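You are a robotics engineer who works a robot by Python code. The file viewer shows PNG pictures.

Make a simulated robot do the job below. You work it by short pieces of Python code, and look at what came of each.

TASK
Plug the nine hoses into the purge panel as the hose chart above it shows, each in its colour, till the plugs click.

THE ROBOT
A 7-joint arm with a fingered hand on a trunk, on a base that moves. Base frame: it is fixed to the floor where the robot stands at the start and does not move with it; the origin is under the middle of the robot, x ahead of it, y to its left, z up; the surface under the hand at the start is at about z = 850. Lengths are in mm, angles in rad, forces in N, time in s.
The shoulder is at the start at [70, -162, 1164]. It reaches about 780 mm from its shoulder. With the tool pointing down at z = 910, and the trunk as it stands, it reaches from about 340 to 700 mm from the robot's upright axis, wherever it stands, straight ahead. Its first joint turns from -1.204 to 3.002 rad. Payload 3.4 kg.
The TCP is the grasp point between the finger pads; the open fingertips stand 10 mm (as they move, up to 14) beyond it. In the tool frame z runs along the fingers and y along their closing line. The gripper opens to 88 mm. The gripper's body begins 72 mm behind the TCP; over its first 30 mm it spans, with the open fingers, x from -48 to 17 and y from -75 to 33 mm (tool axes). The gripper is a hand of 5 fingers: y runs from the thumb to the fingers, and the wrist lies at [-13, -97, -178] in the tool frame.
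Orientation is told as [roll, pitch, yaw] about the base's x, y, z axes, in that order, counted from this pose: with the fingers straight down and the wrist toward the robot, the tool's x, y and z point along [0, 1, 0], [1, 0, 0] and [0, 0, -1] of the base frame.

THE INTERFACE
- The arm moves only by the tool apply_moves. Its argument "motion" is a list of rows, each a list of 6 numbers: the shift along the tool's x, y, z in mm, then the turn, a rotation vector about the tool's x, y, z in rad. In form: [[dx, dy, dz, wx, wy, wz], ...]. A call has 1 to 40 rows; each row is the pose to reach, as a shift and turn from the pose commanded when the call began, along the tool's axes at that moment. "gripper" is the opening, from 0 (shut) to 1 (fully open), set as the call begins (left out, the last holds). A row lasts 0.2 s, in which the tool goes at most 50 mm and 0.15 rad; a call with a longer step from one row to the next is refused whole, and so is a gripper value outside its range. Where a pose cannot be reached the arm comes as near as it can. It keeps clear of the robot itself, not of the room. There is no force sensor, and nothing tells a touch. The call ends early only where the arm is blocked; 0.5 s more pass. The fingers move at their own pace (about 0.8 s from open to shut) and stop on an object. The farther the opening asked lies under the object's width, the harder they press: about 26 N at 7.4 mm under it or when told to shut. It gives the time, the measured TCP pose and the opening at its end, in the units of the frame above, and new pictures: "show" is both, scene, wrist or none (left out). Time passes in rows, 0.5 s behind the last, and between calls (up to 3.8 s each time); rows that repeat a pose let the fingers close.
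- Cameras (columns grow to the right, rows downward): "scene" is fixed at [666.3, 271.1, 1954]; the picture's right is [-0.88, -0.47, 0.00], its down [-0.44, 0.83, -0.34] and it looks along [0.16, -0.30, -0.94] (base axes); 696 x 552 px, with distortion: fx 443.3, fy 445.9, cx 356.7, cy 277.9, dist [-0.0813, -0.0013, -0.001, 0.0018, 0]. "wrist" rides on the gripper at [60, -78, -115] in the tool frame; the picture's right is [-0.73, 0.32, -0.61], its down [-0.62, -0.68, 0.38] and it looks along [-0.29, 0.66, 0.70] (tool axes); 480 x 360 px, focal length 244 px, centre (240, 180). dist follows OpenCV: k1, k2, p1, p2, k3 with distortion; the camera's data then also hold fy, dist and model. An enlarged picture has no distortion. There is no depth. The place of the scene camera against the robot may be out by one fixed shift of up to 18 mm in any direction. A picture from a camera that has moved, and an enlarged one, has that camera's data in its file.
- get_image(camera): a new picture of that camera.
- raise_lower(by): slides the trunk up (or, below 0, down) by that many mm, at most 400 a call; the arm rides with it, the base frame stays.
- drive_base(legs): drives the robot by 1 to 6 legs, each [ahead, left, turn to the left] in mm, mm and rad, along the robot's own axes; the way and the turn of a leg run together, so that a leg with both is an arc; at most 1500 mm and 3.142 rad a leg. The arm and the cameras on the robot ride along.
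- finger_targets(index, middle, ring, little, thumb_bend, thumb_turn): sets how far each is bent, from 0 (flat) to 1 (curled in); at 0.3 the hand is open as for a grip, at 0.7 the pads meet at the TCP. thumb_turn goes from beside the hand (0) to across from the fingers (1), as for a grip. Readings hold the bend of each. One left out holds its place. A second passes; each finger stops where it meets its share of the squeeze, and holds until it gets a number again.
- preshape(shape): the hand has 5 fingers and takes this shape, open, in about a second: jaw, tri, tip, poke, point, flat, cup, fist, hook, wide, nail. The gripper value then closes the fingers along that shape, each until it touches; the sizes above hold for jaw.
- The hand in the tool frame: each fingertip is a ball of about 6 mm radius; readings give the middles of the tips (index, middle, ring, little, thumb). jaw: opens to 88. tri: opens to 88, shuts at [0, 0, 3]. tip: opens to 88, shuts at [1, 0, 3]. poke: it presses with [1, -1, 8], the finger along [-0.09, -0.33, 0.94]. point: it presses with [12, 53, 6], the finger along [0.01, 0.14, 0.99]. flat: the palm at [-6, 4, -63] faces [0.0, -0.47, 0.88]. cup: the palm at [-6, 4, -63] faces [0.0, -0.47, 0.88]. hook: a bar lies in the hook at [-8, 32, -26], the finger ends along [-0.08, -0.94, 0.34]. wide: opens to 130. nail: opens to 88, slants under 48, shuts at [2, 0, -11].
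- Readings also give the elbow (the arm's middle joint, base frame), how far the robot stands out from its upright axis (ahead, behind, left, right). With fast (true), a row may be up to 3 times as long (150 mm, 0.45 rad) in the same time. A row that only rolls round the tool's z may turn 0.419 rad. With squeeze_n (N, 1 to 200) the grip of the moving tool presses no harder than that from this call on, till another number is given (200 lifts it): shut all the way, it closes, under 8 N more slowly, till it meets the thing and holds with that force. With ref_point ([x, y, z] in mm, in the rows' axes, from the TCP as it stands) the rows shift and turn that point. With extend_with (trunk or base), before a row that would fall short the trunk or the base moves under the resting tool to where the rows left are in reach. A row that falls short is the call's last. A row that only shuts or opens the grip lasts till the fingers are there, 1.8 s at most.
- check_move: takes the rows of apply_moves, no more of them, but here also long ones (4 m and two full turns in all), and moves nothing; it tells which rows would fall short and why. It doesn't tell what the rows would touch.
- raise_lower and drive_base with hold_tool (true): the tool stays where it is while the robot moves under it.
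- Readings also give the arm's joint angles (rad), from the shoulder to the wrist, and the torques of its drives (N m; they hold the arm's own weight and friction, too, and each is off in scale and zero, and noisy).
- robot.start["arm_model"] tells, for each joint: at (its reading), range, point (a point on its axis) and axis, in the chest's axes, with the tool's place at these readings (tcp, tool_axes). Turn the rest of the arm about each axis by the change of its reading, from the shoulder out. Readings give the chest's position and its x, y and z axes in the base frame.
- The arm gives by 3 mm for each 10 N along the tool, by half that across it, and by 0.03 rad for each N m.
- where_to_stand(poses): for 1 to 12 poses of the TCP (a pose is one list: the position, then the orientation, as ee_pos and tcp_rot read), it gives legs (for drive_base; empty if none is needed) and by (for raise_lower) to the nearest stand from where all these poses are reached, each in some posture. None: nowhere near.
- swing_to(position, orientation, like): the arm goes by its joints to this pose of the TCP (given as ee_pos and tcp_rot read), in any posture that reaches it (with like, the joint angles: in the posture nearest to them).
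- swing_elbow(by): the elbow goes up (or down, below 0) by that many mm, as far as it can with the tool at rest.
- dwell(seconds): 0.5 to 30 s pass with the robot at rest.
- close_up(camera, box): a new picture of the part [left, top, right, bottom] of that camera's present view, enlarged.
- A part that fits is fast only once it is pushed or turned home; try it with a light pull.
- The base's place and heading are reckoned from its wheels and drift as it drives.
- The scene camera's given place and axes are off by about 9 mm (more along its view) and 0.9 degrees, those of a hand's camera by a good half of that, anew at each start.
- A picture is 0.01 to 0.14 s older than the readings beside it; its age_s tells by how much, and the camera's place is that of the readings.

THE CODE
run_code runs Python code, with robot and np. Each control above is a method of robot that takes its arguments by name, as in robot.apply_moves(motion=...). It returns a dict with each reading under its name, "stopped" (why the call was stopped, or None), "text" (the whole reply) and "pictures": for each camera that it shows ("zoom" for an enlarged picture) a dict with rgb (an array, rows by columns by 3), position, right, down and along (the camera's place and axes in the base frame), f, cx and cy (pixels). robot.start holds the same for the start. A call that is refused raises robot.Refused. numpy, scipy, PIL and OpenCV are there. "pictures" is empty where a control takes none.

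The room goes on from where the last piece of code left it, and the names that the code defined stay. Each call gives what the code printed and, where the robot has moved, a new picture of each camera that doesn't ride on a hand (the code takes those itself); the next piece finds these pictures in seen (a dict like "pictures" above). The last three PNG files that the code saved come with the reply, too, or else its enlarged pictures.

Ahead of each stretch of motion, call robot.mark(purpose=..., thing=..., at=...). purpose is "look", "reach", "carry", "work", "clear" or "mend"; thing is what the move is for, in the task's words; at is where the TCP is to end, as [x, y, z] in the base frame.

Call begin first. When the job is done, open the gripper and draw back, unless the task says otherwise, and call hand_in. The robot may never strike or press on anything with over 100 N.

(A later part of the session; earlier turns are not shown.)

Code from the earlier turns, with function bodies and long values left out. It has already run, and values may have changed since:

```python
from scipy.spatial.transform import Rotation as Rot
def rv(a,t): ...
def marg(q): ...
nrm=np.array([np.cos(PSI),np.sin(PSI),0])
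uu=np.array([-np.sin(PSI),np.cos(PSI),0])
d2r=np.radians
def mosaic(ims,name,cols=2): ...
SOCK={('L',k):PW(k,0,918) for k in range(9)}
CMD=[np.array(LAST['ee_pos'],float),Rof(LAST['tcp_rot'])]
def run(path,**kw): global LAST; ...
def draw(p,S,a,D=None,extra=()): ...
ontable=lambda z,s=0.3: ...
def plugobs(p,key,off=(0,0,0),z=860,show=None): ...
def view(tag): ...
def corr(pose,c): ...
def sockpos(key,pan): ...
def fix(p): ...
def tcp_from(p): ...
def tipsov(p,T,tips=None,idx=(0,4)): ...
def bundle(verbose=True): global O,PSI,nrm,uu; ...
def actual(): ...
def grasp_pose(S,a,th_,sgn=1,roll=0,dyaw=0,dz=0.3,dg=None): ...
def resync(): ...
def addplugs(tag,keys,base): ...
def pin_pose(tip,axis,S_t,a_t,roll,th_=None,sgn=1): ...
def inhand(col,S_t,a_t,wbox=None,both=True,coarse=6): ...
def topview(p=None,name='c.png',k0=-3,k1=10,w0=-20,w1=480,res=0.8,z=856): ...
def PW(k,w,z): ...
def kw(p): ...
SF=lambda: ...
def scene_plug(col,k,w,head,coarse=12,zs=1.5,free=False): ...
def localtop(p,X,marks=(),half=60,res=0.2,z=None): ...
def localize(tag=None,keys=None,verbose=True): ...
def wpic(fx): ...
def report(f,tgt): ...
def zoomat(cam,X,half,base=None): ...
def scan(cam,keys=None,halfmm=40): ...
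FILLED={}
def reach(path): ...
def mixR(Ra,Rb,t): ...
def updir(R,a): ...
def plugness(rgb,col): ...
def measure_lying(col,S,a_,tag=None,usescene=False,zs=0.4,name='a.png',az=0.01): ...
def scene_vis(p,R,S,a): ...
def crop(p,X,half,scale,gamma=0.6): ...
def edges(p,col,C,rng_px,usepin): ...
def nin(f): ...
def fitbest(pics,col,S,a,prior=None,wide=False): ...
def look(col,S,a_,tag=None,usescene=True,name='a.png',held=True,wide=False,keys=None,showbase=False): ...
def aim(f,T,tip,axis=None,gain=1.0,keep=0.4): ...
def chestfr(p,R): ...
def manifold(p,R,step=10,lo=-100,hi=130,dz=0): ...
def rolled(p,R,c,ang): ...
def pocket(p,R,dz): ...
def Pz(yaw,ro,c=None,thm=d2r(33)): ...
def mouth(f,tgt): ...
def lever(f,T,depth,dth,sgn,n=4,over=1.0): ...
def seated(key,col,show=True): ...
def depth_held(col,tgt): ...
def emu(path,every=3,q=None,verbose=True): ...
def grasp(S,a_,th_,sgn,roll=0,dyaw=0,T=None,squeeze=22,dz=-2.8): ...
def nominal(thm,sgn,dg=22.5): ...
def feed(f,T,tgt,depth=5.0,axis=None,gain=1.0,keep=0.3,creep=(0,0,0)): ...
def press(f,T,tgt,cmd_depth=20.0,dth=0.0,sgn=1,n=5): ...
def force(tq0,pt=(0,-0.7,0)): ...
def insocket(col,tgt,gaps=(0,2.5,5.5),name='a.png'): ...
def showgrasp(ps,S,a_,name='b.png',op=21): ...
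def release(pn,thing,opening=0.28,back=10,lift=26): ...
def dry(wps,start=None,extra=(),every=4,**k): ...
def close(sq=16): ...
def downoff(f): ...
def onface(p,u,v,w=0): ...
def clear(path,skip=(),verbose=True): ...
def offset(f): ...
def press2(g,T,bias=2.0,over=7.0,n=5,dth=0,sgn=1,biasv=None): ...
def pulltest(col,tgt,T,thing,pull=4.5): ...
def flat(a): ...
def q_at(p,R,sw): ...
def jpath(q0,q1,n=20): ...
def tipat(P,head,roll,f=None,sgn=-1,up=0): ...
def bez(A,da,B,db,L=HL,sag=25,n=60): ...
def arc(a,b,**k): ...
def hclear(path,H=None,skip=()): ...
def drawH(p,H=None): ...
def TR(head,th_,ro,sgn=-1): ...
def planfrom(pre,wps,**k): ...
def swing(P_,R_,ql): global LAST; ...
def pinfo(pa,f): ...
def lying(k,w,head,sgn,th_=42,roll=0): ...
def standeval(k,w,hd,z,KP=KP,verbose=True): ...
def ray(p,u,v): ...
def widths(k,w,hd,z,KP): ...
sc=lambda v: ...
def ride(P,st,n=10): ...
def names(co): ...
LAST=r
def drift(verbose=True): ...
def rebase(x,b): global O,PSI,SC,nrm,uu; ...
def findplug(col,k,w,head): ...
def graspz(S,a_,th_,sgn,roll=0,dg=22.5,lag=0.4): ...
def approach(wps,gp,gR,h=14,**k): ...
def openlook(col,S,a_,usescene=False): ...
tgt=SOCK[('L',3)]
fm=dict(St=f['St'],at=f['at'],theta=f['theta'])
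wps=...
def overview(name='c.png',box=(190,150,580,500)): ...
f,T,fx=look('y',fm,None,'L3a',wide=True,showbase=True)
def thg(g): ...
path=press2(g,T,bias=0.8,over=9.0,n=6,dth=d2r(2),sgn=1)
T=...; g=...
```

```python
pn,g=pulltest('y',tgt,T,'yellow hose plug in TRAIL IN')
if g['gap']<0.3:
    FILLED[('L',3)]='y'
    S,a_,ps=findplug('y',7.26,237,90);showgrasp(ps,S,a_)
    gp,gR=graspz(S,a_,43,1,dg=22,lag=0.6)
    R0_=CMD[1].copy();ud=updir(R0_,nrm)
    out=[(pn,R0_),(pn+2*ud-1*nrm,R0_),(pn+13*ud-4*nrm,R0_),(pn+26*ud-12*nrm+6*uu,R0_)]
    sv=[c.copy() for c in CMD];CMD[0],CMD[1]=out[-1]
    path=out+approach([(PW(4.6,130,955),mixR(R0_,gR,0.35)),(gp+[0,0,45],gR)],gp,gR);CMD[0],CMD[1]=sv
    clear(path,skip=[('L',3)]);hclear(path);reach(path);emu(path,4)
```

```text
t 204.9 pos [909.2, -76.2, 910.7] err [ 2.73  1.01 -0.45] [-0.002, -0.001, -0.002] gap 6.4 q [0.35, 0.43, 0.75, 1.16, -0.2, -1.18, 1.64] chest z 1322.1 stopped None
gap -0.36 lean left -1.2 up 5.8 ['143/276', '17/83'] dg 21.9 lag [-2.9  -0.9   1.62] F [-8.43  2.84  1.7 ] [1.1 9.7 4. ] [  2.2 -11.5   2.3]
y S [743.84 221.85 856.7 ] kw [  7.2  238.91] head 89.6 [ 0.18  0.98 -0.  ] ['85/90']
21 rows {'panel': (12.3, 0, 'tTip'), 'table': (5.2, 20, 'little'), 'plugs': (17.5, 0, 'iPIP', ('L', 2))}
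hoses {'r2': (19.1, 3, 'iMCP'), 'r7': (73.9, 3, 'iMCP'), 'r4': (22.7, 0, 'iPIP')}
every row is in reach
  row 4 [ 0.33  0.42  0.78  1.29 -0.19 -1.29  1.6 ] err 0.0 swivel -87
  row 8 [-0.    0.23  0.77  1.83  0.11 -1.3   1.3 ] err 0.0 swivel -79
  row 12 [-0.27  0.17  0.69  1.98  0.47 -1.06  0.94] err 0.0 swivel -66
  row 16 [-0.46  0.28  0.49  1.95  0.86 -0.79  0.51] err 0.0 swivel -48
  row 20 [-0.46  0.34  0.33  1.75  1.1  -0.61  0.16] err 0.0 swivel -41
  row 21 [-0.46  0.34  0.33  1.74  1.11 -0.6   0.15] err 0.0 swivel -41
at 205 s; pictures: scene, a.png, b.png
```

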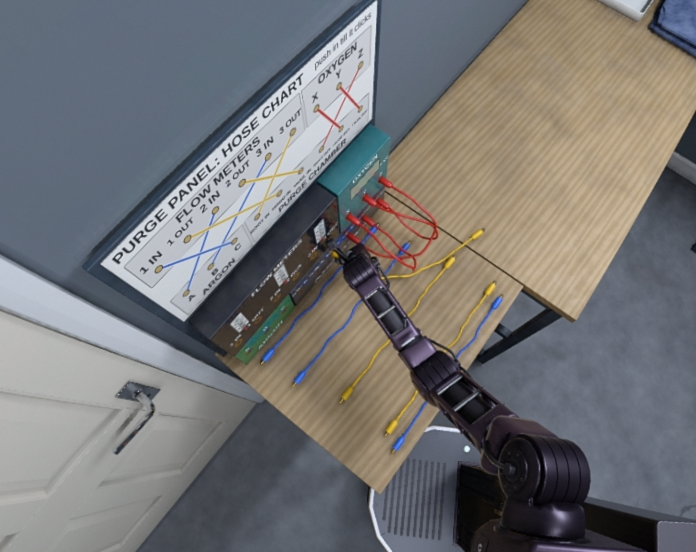

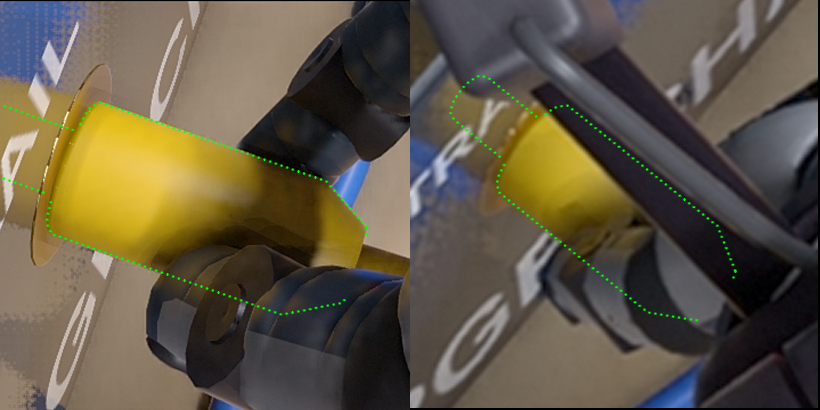

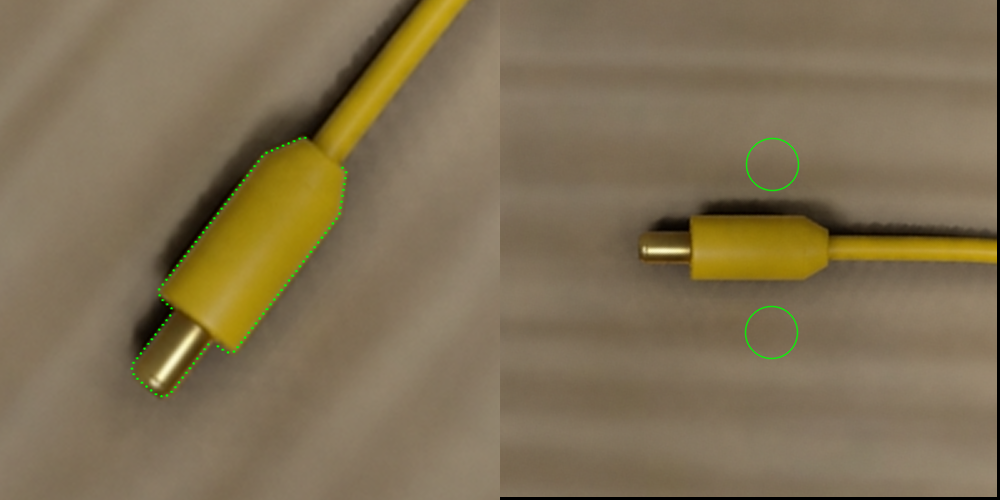

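```python
def leave_and_reach(out,wps,gp,gR,**k):
    sv=[c.copy() for c in CMD];CMD[0],CMD[1]=out[-1]
    try: p=approach(wps,gp,gR,**k)
    finally: CMD[0],CMD[1]=sv
    return p
def pick(col,S,a_,lo=-0.4,hi=0.9):
    f,T=openlook(col,S,a_)
    if lo<offset(f)<hi and 19.5<f['dg']<24.8:
        close(16)
        f,T,fx=look(col,f['S'],f['a'],usescene=False,showbase=True);print('offset',offset(f));return f,T,True
    return f,T,False
gp,gR=graspz(S,a_,42,1,dg=22,lag=0.6)
p2=leave_and_reach(out,[(PW(4.6,130,955),mixR(R0_,gR,0.35)),(gp+[0,0,45],gR)],gp,gR)
robot.mark(purpose='clear',thing='yellow hose plug in TRAIL IN',at=out[-1][0].round().tolist())
run(out,gripper=0.27)
robot.mark(purpose='reach',thing='left plug of the second yellow hose',at=gp.round().tolist())
run(p2)
f,T,ok=pick('y',S,a_)
mosaic([seated(('L',3),'y')],'b.png',1)
```

```text
t 206.9 pos [898.9, -77.4, 936.0] err [0.11 0.17 0.  ] [-0.0, 0.002, -0.004] gap 23.8 q [0.31, 0.44, 0.75, 1.29, -0.17, -1.3, 1.63] chest z 1321.0 stopped None
t 210.7 pos [739.6, 197.2, 860.3] err [-0.29 -0.32  1.62] [-0.0, -0.001, -0.0] gap 23.8 q [-0.49, 0.43, 0.25, 1.76, 1.05, -0.52, 0.29] chest z 1321.7 stopped None
sockets 4 d [-1.02  0.39 -0.55 -1.13 -1.12  0.37] rms 0.01 T-CMD [-0.13 -1.75  0.3 ] [-0.001, -0.001, 0.001]
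S [743.42 221.84 857.24] ['245/249'] R 7.90 | tool a [ 0.75 -0.01  0.67] theta 41.8 dg 24.3 tips beyond axis 0.2 gap 23.8 sd [0.16 0.09 0.26 0.56 0.97]
open offset -0.15 side -0.9
t 211.6 pos [739.6, 197.3, 860.1] err [-0.29 -0.22  1.42] [-0.0, 0.0, -0.0] gap 9.6 q [-0.49, 0.43, 0.24, 1.76, 1.05, -0.52, 0.29] chest z 1321.6 stopped None
[1.1, 9.4, 3.0] [0.5, -13.7, 2.8]
sockets 4 d [-0.98  0.3  -0.48 -1.04 -1.1   0.35] rms 0.01 T-CMD [-0.55 -1.48 -0.13] [-0.001, 0.001, 0.002]
S [741.14 222.16 857.86] ['193/252'] R 7.90 | tool a [ 0.75 -0.01  0.66] theta 41.3 dg 23.5 tips beyond axis 0.7 gap 9.6 sd [0.21 0.14 0.34 0.61 0.98]
offset 0.7007253026781017
('L', 3) y shoulder gap -0.33 yaw -2.5 ['60/82']
at 212 s; pictures: scene, a.png, b.png
```

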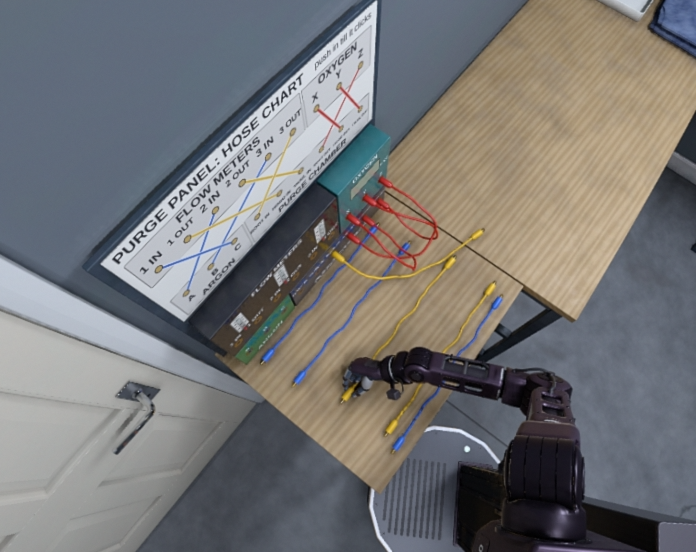

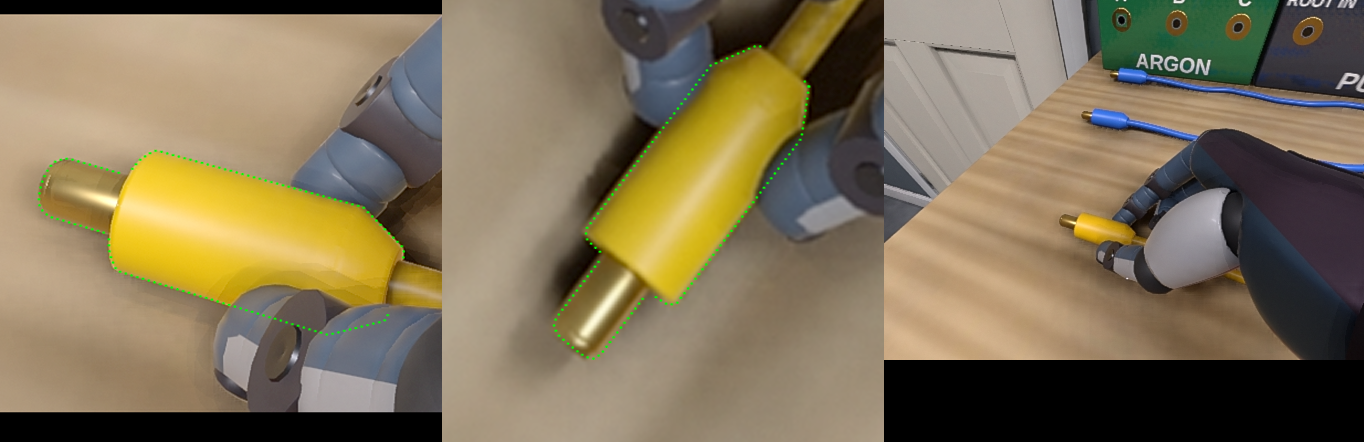

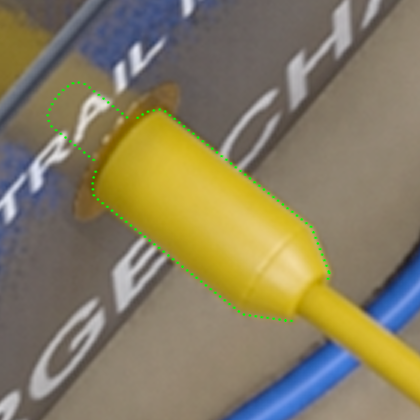

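```python
def sagged(f,dth,sgn=1,doff=0):
    c=f['St']-f['dg']*f['at'];th_=f['theta']-d2r(dth);at=np.array([sgn*np.cos(th_),f['at'][1],np.sin(th_)]);at/=np.linalg.norm(at)
    return dict(St=c+f['dg']*at,at=at,theta=th_)
tgt=SOCK[('L',4)];ro=25
fm0=sagged(f,0);fm=sagged(f,5)
wps=[(CMD[0]+[0,0,26],CMD[1]),tipat(PW(7.1,130,908),74,8,fm0,1,up=4),tipat(PW(5.9,68,916),48,18,fm0,1,up=3),tipat(PW(4.4,40,912),12,ro,fm,1),tipat(tgt-13*nrm,0,ro,fm,1)]
path,ok=dry(wps,extra=[tipat(tgt+12*nrm,0,ro,fm,1),tipat(tgt+22*nrm,0,ro,fm,1)],every=4);hclear(path)
qe=emu(path,verbose=False)
if ok and marg(qe)>0.1:
    robot.mark(purpose='carry',thing='yellow hose plug to HOOD IN',at=wps[-1][0].round().tolist())
    run(path)
    TQ0=np.array(LAST['joint torques'])
    f,T,fx=look('y',fm,None,'L4a',wide=True,showbase=True);report(f,tgt);print('offset',offset(f))
    _=overview()
```

```text
15 rows {'panel': (41.3, 14, 'tTip'), 'table': (23.8, 0, 'little'), 'plugs': (19.6, 14, 'iPIP', ('L', 3))}
every row is in reach
  row 4 [-0.22  0.42  0.4   1.69  0.8  -0.81  0.73] err 0.0 swivel -52
  row 8 [-0.07  0.37  0.57  1.62  0.48 -1.02  1.14] err 0.0 swivel -65
  row 12 [ 0.07  0.32  0.67  1.57  0.13 -1.23  1.52] err 0.0 swivel -76
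  row 15 [ 0.21  0.32  0.69  1.42 -0.09 -1.24  1.74] err 0.0 swivel -83
hoses {'r2': (83.7, 14, 'iMCP'), 'r7': (140.2, 14, 'iMCP'), 'r4': (76.4, 14, 'iMCP')}
t 215.4 pos [893.0, -12.1, 909.6] err [-0.8  -0.08  0.85] [-0.001, -0.003, -0.0] gap 8.9 q [0.22, 0.3, 0.71, 1.44, -0.11, -1.25, 1.72] chest z 1321.9 stopped None
sockets 2 d [ 0.94 -0.51  0.94  1.27  1.45 -0.72] rms 0.02 T-CMD [-0.45  0.6   0.28] [-0.006, -0.002, -0.001]
S [919.58 -12.12 908.52] ['204/260', '62/85'] R 7.99 | tool a [ 0.84 -0.1   0.54] theta 32.9 dg 24.0 tips beyond axis -1.9 gap 8.9 sd [0.14 0.06 0.46 0.19 1.2 ]
tip from socket: left 2.12 up 0.91 depth -13.61 | axis left 3.3 up 5.4 deg
offset -1.5500894214092478
at 215 s; pictures: scene, a.png, c.png
```

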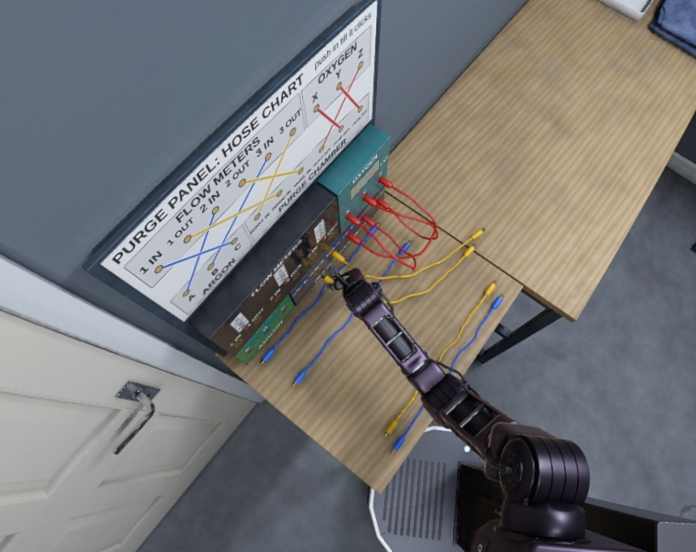

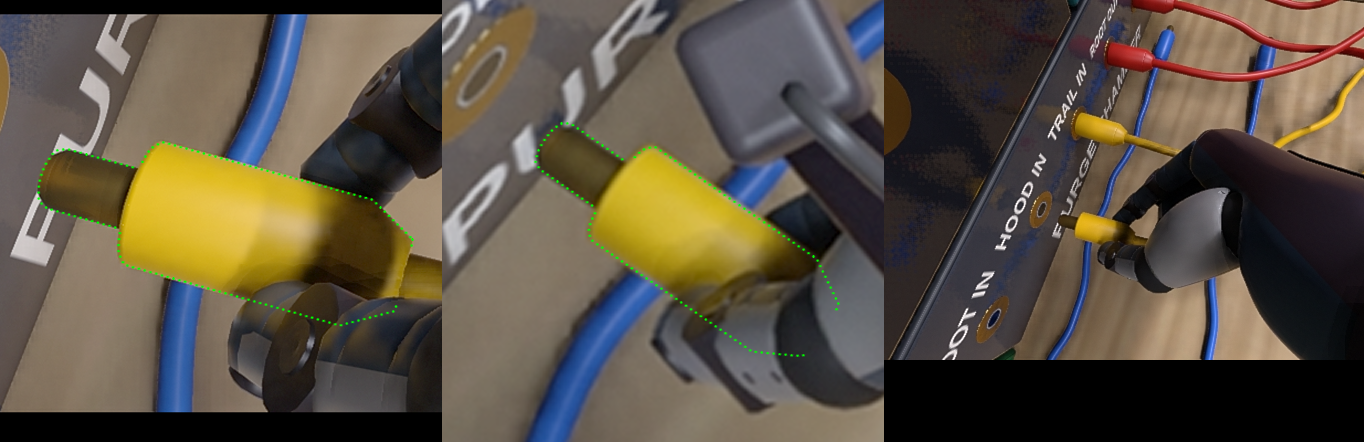

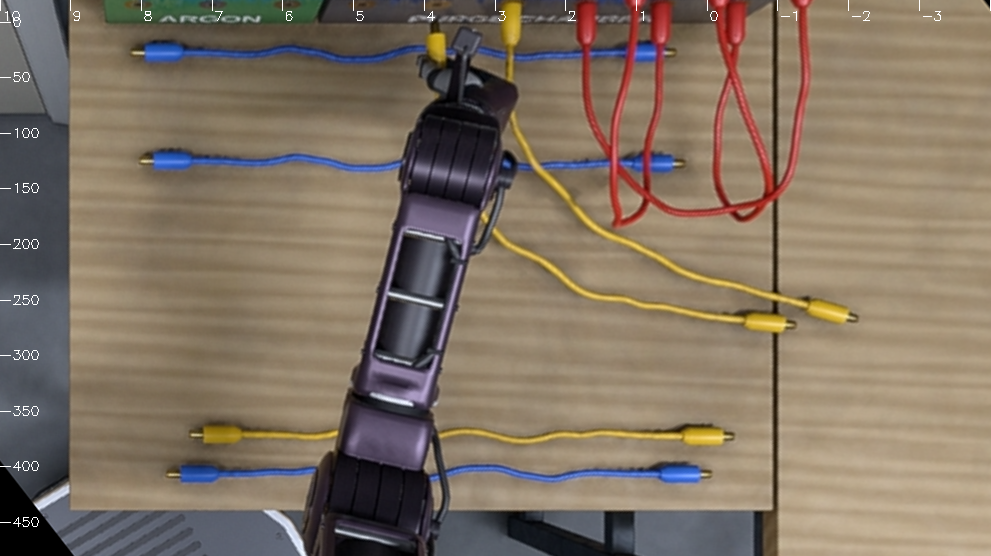

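```python
def seat(col,name,f,T,sgn,keep=0.6,bias=0.8,dth=2):
    path=feed(f,T,tgt,6,keep=keep);w=clear(path+[(path[-1][0]+10*nrm,path[-1][1])])
    if not reach(path+[(path[-1][0]+18*nrm,path[-1][1])]) or w['panel'][0]<2: return None,T
    robot.mark(purpose='work',thing=name,at=(path[-1][0]+7*nrm).round().tolist())
    run(path)
    g,T=insocket(col,tgt,gaps=(3,6,9,12),name='b.png');print('theta %.1f offset %.2f'%(thg(g),offset(g)))
    if 5<g['gap']<10.2 and np.degrees(np.arccos(g['a']@nrm))<4.5:
        path=press2(g,T,bias=bias,over=9.0,n=6,dth=d2r(dth),sgn=sgn);clear(path)
        run(path)
        g,T=insocket(col,tgt,gaps=(0,2.5,5.5));print('theta %.1f offset %.2f'%(thg(g),offset(g)));clear([T])
    return g,T
g,T=seat('y','yellow hose plug into HOOD IN',f,T,1)
```

```text
6 rows {'panel': (10.4, 5, 'tTip'), 'table': (55.3, 0, 'iDIP'), 'plugs': (13.7, 5, 'iPIP', ('L', 3))}
every row is in reach
t 216.9 pos [911.5, -13.3, 912.6] err [-1.37  1.75  1.03] [0.001, 0.002, -0.005] gap 8.9 q [0.35, 0.35, 0.67, 1.29, -0.19, -1.34, 1.76] chest z 1319.1 stopped None
gap 8.71 lean left -0.3 up -1.2 ['148/275', '32/82'] dg 23.5 lag [ 1.72 -0.37  0.24] F [2.83 0.99 1.71] [1.1 9.4 3. ] [ -1.1 -12.6   1.7]
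theta 33.8 offset -0.47
6 rows {'panel': (3.9, 5, 'tTip'), 'table': (54.6, 2, 'iDIP'), 'plugs': (13.5, 1, 'iPIP', ('L', 3))}
t 218.6 pos [922.7, -16.1, 911.1] err [-6.42  1.17 -0.02] [0.001, 0.006, -0.006] gap 7.9 q [0.38, 0.36, 0.66, 1.22, -0.21, -1.28, 1.79] chest z 1321.3 stopped None
gap -0.23 lean left 0.9 up 6.5 ['144/278', '25/84'] dg 20.8 lag [ 4.68 -0.    0.92] F [16.43  1.97  1.31] [1.1 9.4 3. ] [ -5.  -11.5   0.9]
theta 28.9 offset -1.95
1 rows {'panel': (8.5, 0, 'tTip'), 'table': (53.8, 0, 'iDIP'), 'plugs': (13.5, 0, 'iPIP', ('L', 3))}
at 219 s; pictures: scene, b.png, a.png
```

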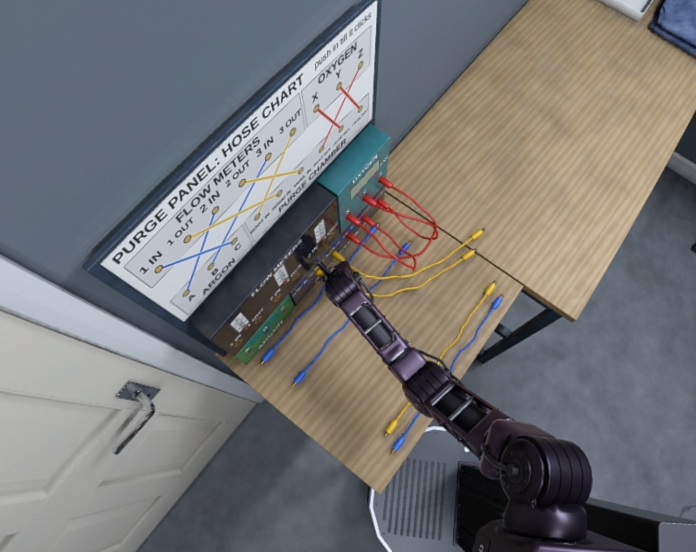

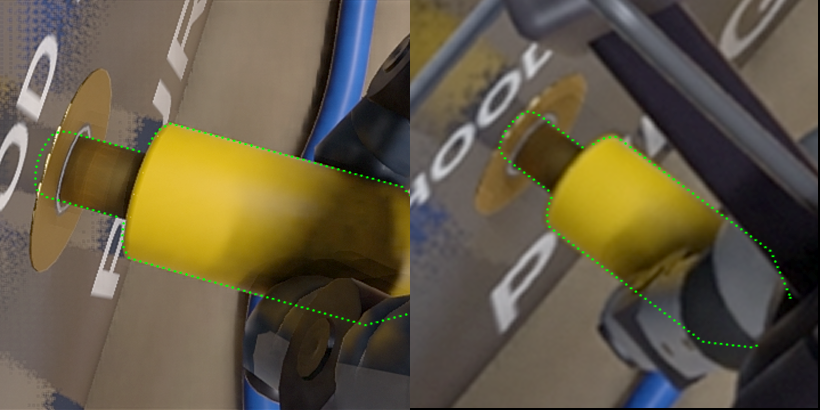

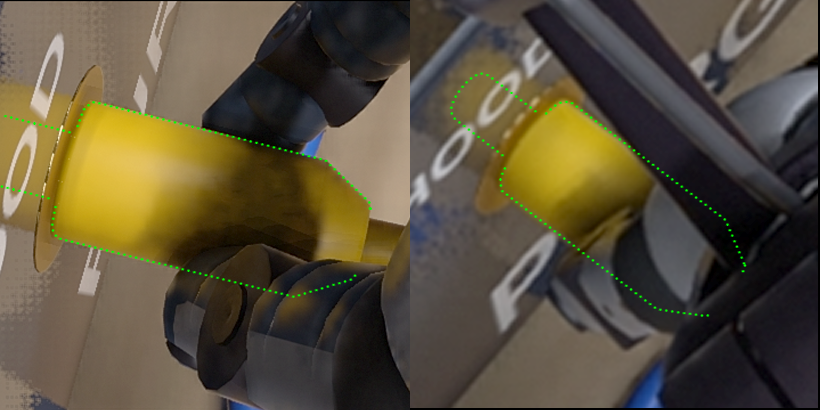

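```python
pn,g=pulltest('y',tgt,T,'yellow hose plug in HOOD IN')
mosaic([seated(('L',4),'y'),seated(('L',3),'y')],'c.png',2)
def outpath(pn,side=6):
    R0_=CMD[1].copy();ud=updir(R0_,nrm)
    return [(pn,R0_),(pn+2*ud-1*nrm,R0_),(pn+13*ud-4*nrm,R0_),(pn+26*ud-12*nrm+side*uu,R0_)]
if g['gap']<0.3:
    FILLED[('L',4)]='y'
    S,a_,ps=findplug('y',7.15,369,90);showgrasp(ps,S,a_)
    gp,gR=graspz(S,a_,42,1,dg=21,lag=1.5)
    out=outpath(pn)
    p2=leave_and_reach(out,[(PW(5.2,170,960),mixR(CMD[1],gR,0.4)),(gp+[0,0,45],gR)],gp,gR)
    clear(out+p2,skip=[('L',4)]);reach(out+p2);emu(out+p2,4)
```

```text
t 219.7 pos [921.8, -13.9, 911.4] err [3.69 1.47 1.2 ] [-0.003, -0.003, -0.0] gap 7.8 q [0.36, 0.35, 0.67, 1.27, -0.21, -1.28, 1.78] chest z 1321.7 stopped None
gap -0.36 lean left -1.5 up 4.9 ['147/275', '28/84'] dg 21.7 lag [-2.94 -0.82  0.1 ] F [-6.64  2.2   2.11] [1.1 9.4 3. ] [  0.4 -12.9   2.3]
('L', 4) y shoulder gap -0.50 yaw -3.8 ['30/82']
('L', 3) y shoulder gap -0.30 yaw -2.3 ['60/82']
y S [613.91 240.75 856.7 ] kw [  7.14 370.16] head 89.6 [ 0.18  0.98 -0.  ] ['81/92']
22 rows {'panel': (10.6, 0, 'tTip'), 'table': (5.3, 21, 'little'), 'plugs': (13.3, 0, 'iPIP', ('L', 3))}
every row is in reach
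  row 4 [ 0.37  0.31  0.75  1.38 -0.24 -1.37  1.69] err 0.0 swivel -93
  row 8 [ 0.05  0.12  0.79  1.91  0.04 -1.37  1.33] err 0.0 swivel -86
  row 12 [-0.27 -0.06  0.81  2.18  0.42 -1.19  0.89] err 0.0 swivel -77
  row 16 [-0.64 -0.07  0.64  2.2   0.84 -0.87  0.38] err 0.0 swivel -49
  row 20 [-0.78  0.01  0.43  2.02  1.16 -0.64 -0.13] err 0.0 swivel -27
  row 22 [-0.77  0.02  0.43  1.99  1.19 -0.62 -0.16] err 0.0 swivel -27
at 220 s; pictures: scene, a.png, c.png, b.png
```

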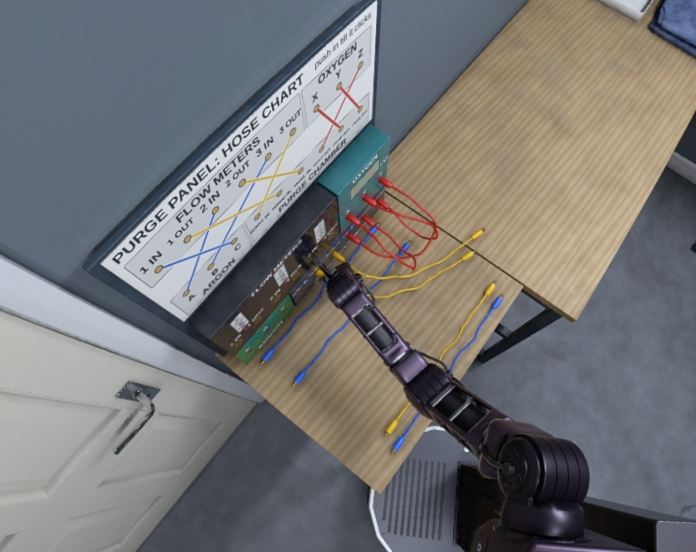

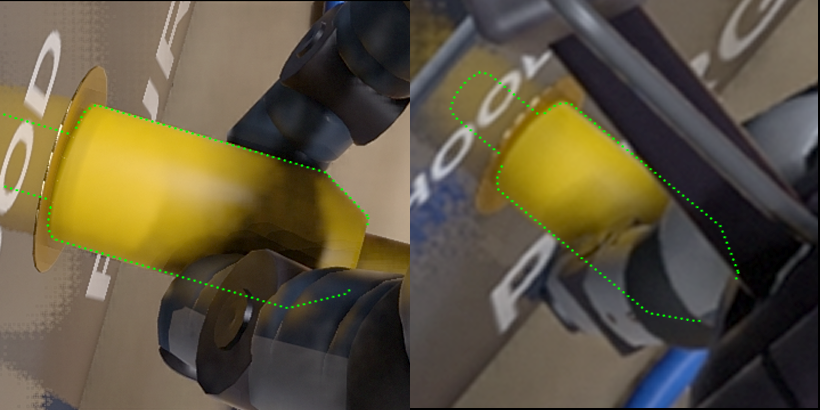

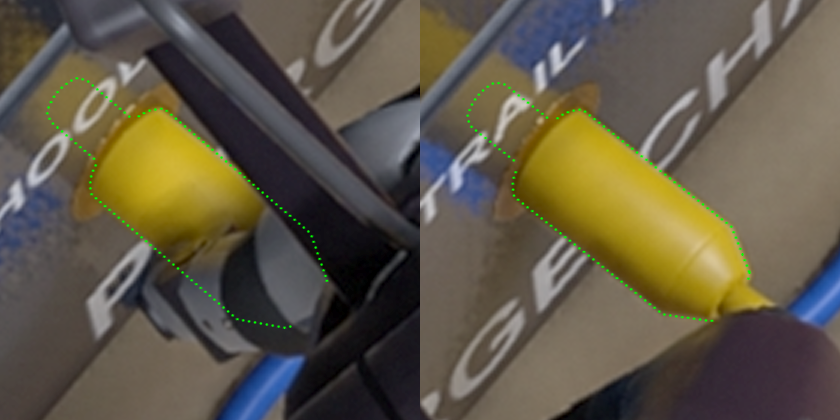

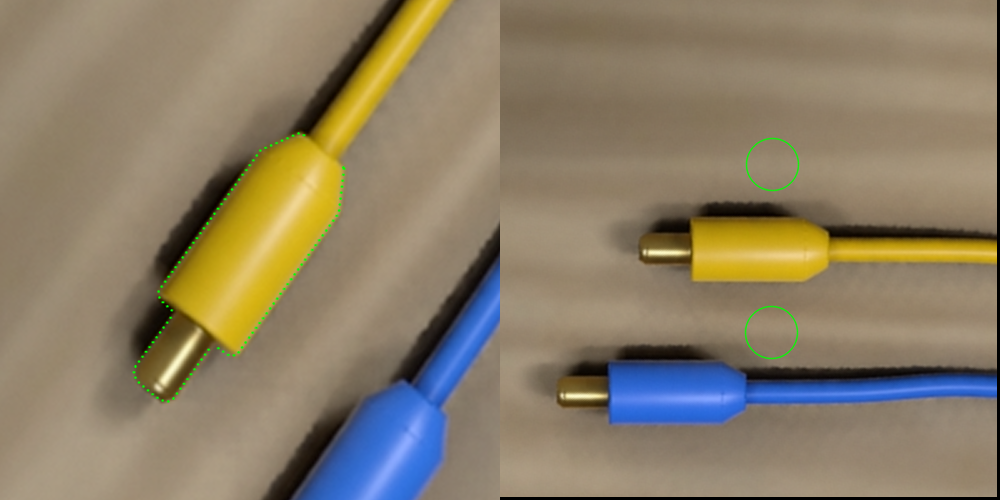

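```python
def outpath(pn,side=6,sgn=1,dth=10):
    R0_=CMD[1].copy();ud=updir(R0_,nrm);Rl=lambda s:R0_@rv(np.array([0,1.,0]),sgn*d2r(dth)*s)
    return [(pn,R0_),(pn+2*ud-1*nrm,R0_),(pn+14*ud-4*nrm,Rl(0.4)),(pn+28*ud-12*nrm+side*uu,Rl(1))]
def pick(col,S,a_,lo=-0.6,hi=0.8,usescene=True):
    f,T=openlook(col,S,a_,usescene)
    if lo<offset(f)<hi and 19.5<f['dg']<24.8:
        close(16)
        f,T,fx=look(col,f['S'],f['a'],usescene=usescene,showbase=True);print('offset',offset(f));return f,T,True
    return f,T,False
out=outpath(pn)
p2=leave_and_reach(out,[(PW(5.2,170,955),mixR(out[-1][1],gR,0.4)),(gp+[0,0,45],gR)],gp,gR)
clear(out+p2,skip=[('L',4)]);ok=reach(out+p2);emu(out+p2,4)
if ok:
    robot.mark(purpose='clear',thing='yellow hose plug in HOOD IN',at=out[-1][0].round().tolist())
    run(out,gripper=0.27)
    robot.mark(purpose='reach',thing='left plug of the third yellow hose',at=gp.round().tolist())
    run(p2)
    f,T,ok=pick('y',S,a_)
    mosaic([seated(('L',4),'y')],'b.png',1)
```

```text
22 rows {'panel': (10.6, 0, 'tTip'), 'table': (5.3, 21, 'little'), 'plugs': (13.3, 0, 'iPIP', ('L', 3))}
every row is in reach
  row 4 [ 0.27  0.28  0.71  1.46 -0.23 -1.24  1.87] err 0.0 swivel -88
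  row 8 [-0.11  0.18  0.67  1.92  0.06 -1.18  1.6 ] err 0.0 swivel -74
  row 12 [-0.53  0.18  0.56  2.15  0.36 -0.88  1.32] err 0.0 swivel -51
  row 16 [-0.86  0.33  0.33  2.18  0.53 -0.46  1.02] err 0.0 swivel -16
  row 20 [-0.9   0.48  0.07  2.02  0.52 -0.17  0.84] err 0.0 swivel 8
  row 22 [-0.89  0.48  0.05  1.99  0.52 -0.15  0.84] err 0.0 swivel 8
t 221.0 pos [910.6, -17.8, 937.9] err [0.56 0.19 1.53] [-0.002, -0.002, 0.001] gap 24.7 q [0.26, 0.28, 0.7, 1.47, -0.23, -1.24, 1.88] chest z 1322.3 stopped None
t 224.9 pos [609.5, 219.2, 859.6] err [-0.72  1.81  1.82] [-0.001, 0.0, -0.006] gap 25.4 q [-0.88, 0.48, 0.05, 2.0, 0.42, -0.17, 0.93] chest z 1321.3 stopped None
sockets 0 d [-0.58  0.32 -0.2  -0.43 -0.67  0.12] rms 0.00 T-CMD [0.26 0.67 1.95] [-0.0, -0.001, -0.005]
S [613.93 240.09 858.82] ['242/253', '84/93'] R 7.88 | tool a [ 0.74 -0.    0.68] theta 42.5 dg 20.3 tips beyond axis 1.4 gap 25.4 sd [0.1  0.07 0.16 0.35 0.61]
open offset 0.90 side -0.6
('L', 4) y shoulder gap -0.64 yaw -2.1 ['60/82']
at 225 s; pictures: scene, a.png, b.png
```

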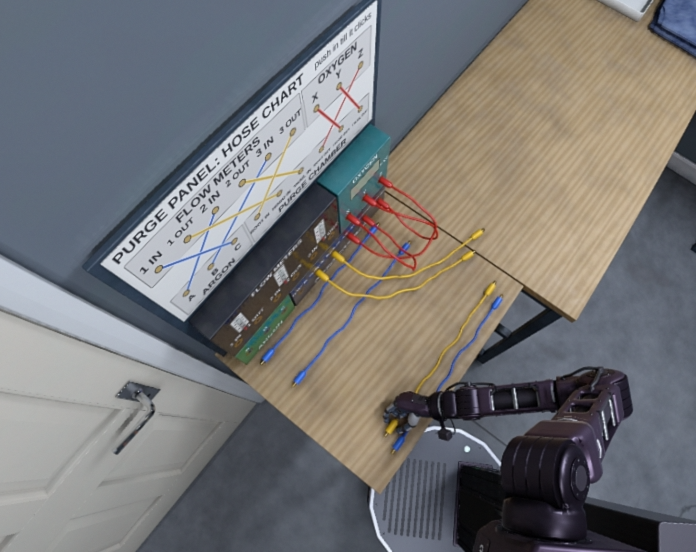

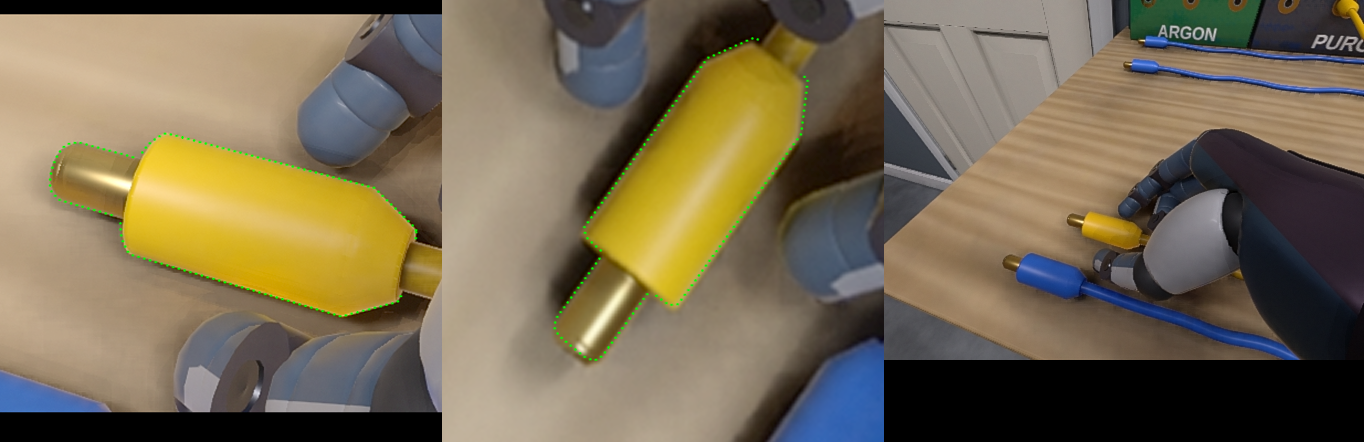

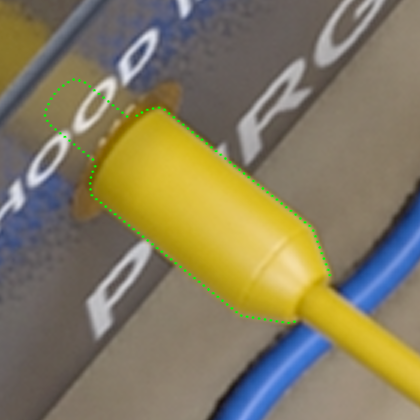

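```python
close(16)
f,T,fx=look('y',f['S'],f['a'],usescene=True,showbase=True);print('offset',offset(f))
tgt=SOCK[('L',5)];ro=25
fm0=sagged(f,0);fm=sagged(f,7)
wps=[(CMD[0]+[0,0,26],CMD[1]),tipat(PW(7.0,250,905),68,8,fm0,1,up=4),tipat(PW(6.2,120,916),40,18,fm0,1,up=4),tipat(PW(5.2,45,912),8,ro,fm,1),tipat(tgt-13*nrm,0,ro,fm,1)]
path,ok=dry(wps,extra=[tipat(tgt+12*nrm,0,ro,fm,1),tipat(tgt+22*nrm,0,ro,fm,1)],every=3);hclear(path)
```

```text
t 225.9 pos [609.7, 218.9, 859.9] err [-0.52  1.51  2.12] [-0.001, 0.0, -0.006] gap 7.5 q [-0.88, 0.48, 0.05, 2.0, 0.42, -0.17, 0.93] chest z 1321.2 stopped None
[1.3, 11.5, 4.2] [1.7, -13.3, 3.0]
sockets 0 d [-0.06 -0.2  -0.35  0.16 -0.08  0.02] rms 0.00 T-CMD [-0.31  1.44  1.27] [-0.001, 0.002, -0.006]
S [612.06 240.95 858.59] ['187/253', '64/93'] R 7.91 | tool a [0.74 0.01 0.67] theta 42.2 dg 18.6 tips beyond axis 1.3 gap 7.5 sd [0.12 0.09 0.19 0.39 0.71]
offset 1.22372837086222
15 rows {'panel': (37.8, 14, 'tTip'), 'table': (22.5, 0, 'little'), 'plugs': (16.4, 14, 'iPIP', ('L', 4))}
every row is in reach
  row 3 [-0.79  0.44  0.21  2.08  0.49 -0.41  1.07] err 0.0 swivel -15
  row 6 [-0.52  0.34  0.37  2.    0.44 -0.73  1.28] err 0.0 swivel -42
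  row 9 [-0.23  0.29  0.46  1.86  0.27 -1.    1.5 ] err 0.0 swivel -61
  row 12 [ 0.01  0.28  0.51  1.7   0.06 -1.25  1.71] err 0.0 swivel -73
  row 15 [ 0.23  0.3   0.5   1.45 -0.13 -1.3   1.9 ] err 0.0 swivel -80
hoses {'r2': (139.9, 14, 'iMCP'), 'r7': (200.5, 14, 'iMCP'), 'r4': (135.2, 14, 'iMCP')}
at 226 s; pictures: scene, a.png
```

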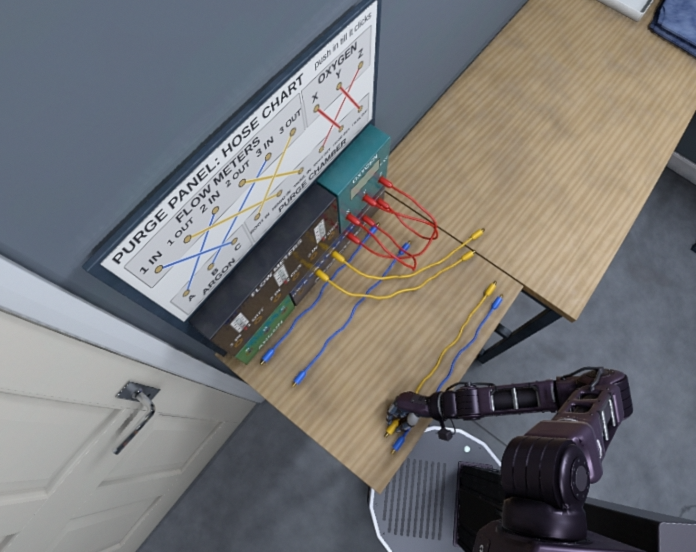

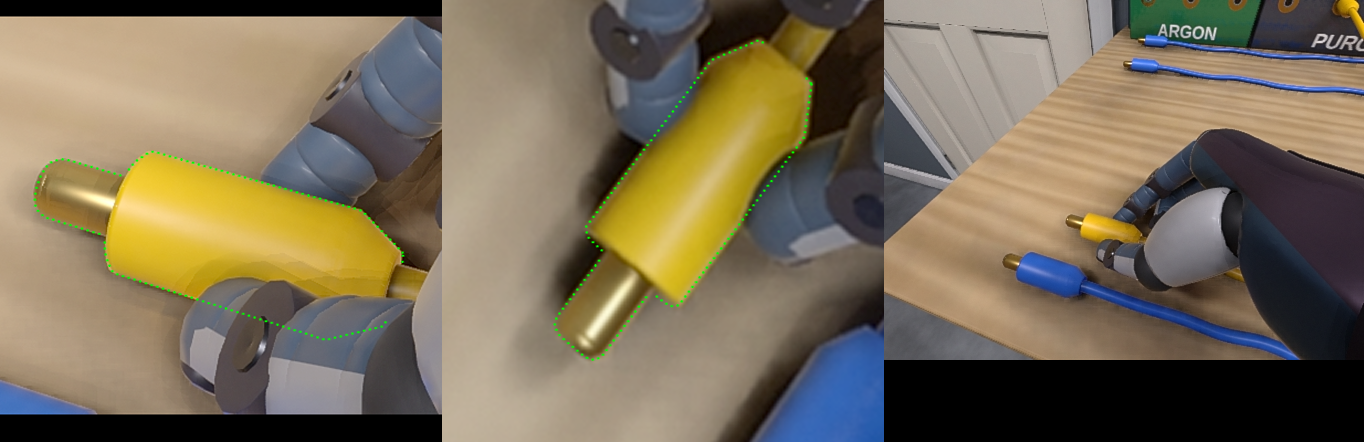

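```python
robot.mark(purpose='carry',thing='yellow hose plug to ROOT IN',at=wps[-1][0].round().tolist())
run(path)
TQ0=np.array(LAST['joint torques'])
f,T,fx=look('y',fm,None,'L5a',wide=True,showbase=True);report(f,tgt);print('offset',offset(f))
_=overview()
```

```text
t 229.7 pos [910.4, 51.1, 909.1] err [1.73 0.17 0.55] [0.001, -0.0, -0.006] gap 6.8 q [0.24, 0.27, 0.53, 1.47, -0.16, -1.31, 1.87] chest z 1320.6 stopped None
sockets 2 d [ 1.2   0.12 -0.4  -0.33  0.95 -0.65] rms 0.02 T-CMD [1.33 0.78 0.02] [-0.001, 0.001, -0.004]
S [932.78  50.64 906.77] ['187/258', '33/86'] R 7.98 | tool a [ 0.84 -0.07  0.53] theta 32.4 dg 20.6 tips beyond axis -0.9 gap 6.8 sd [0.14 0.06 0.51 0.21 1.19]
tip from socket: left 2.11 up -1.03 depth -11.28 | axis left 2.9 up 4.5 deg
offset -1.8842774643702518
at 230 s; pictures: scene, a.png, c.png
```

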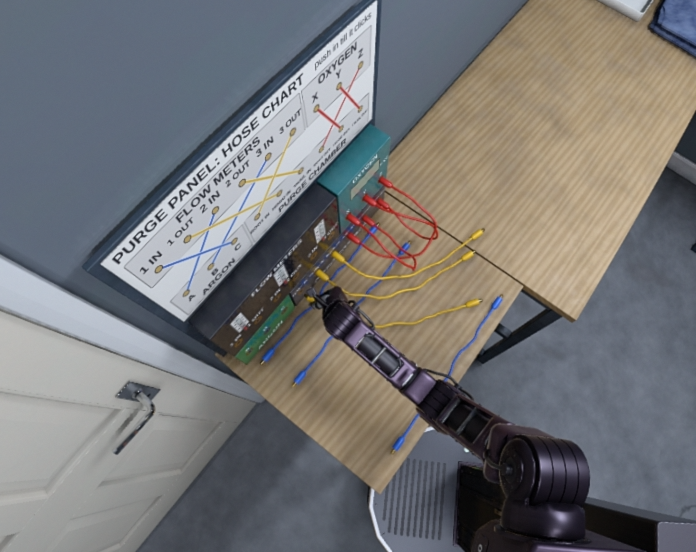

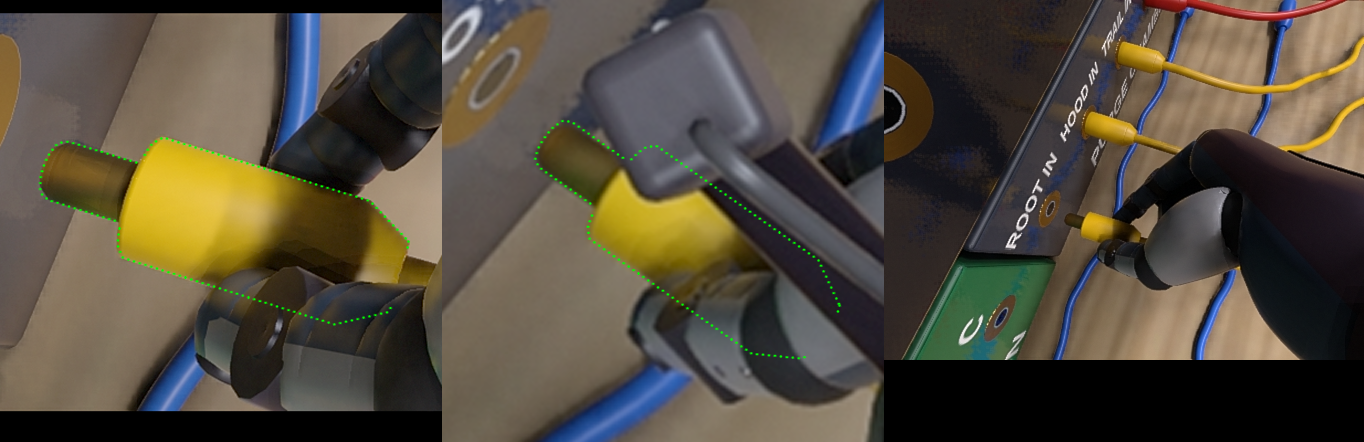

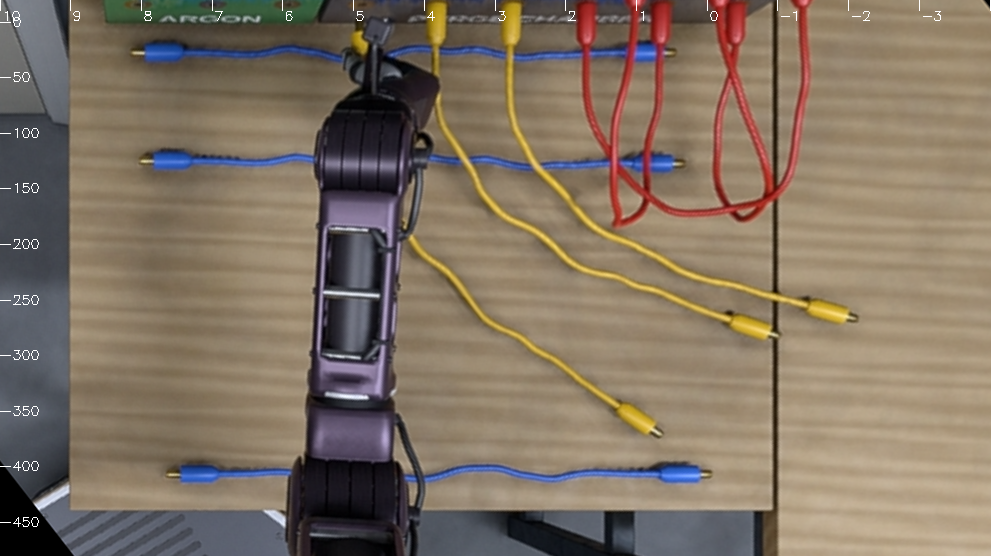

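```python
path=feed(f,T,tgt,6,keep=0.6);emu(path+[(path[-1][0]+18*nrm,path[-1][1])],2)
g,T=seat('y','yellow hose plug into ROOT IN',f,T,1,dth=4)
```

```text
row 2 [ 0.35  0.25  0.59  1.39 -0.25 -1.38  1.82] err 0.0 swivel -90
  row 4 [ 0.36  0.27  0.56  1.36 -0.24 -1.38  1.84] err 0.0 swivel -88
  row 6 [ 0.41  0.35  0.47  1.23 -0.19 -1.34  1.91] err 0.0 swivel -83
6 rows {'panel': (8.7, 5, 'tTip'), 'table': (56.0, 5, 'iDIP'), 'plugs': (13.8, 5, 'iPIP', ('L', 4))}
every row is in reach
t 231.5 pos [924.6, 48.7, 913.3] err [-1.61  0.73  0.98] [-0.001, 0.002, -0.006] gap 8.7 q [0.35, 0.3, 0.51, 1.34, -0.2, -1.38, 1.89] chest z 1322.7 stopped None
gap 10.31 lean left 2.6 up 0.8 ['112/275', '11/85'] dg 18.0 lag [-0.36 -0.2   0.36] F [6.14 2.67 1.28] [1.3 9.8 4.1] [ -3.2 -11.9   1.6]
theta 32.7 offset -1.50
at 233 s; pictures: scene, b.png
```

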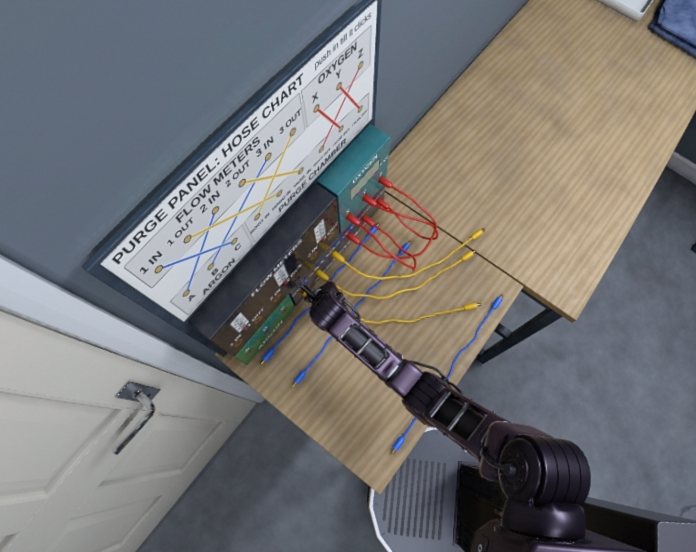

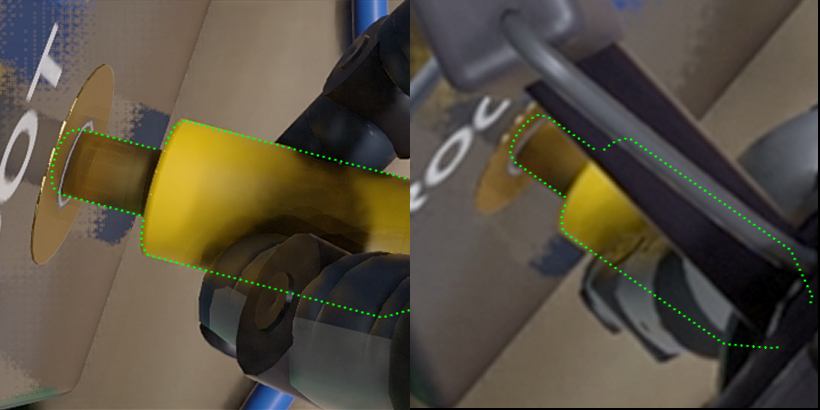

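```python
lean=(g['a']-nrm*(g['a']@nrm))*(g['dg']+g['gap']+2)*1.3;print([lean@uu,lean[2]])
c_t=g['St']-g['dg']*g['at'];c0=CMD[0]+CMD[1]@c_t
path=[]
for s,adv in((0.7,0),(1,1.5),(1,3.5)):
    Rn=CMD[1]@rv(np.array([0,1.,0]),d2r(3)*s);path.append((c0+lean*s+adv*nrm-Rn@c_t,Rn))
if reach(path):
    run(path)
    g,T=insocket('y',tgt,gaps=(5,7,9,10.5));print('theta %.1f offset %.2f'%(thg(g),offset(g)))
```

```text
[np.float64(1.7917359101686559), np.float64(0.5451390109192444)]
every row is in reach
t 233.9 pos [929.9, 50.2, 912.1] err [ 0.11  1.   -0.72] [-0.003, 0.006, -0.006] gap 6.6 q [0.34, 0.29, 0.51, 1.35, -0.24, -1.34, 1.94] chest z 1321.2 stopped None
gap 9.16 lean left -0.8 up 2.2 ['103/274', '10/84'] dg 15.7 lag [ 0.62 -0.29  1.79] F [2.85 1.97 0.94] [1.2 8.1 3. ] [ 0.2 -8.6  1.7]
theta 32.9 offset -1.28
at 234 s; pictures: scene, a.png
```

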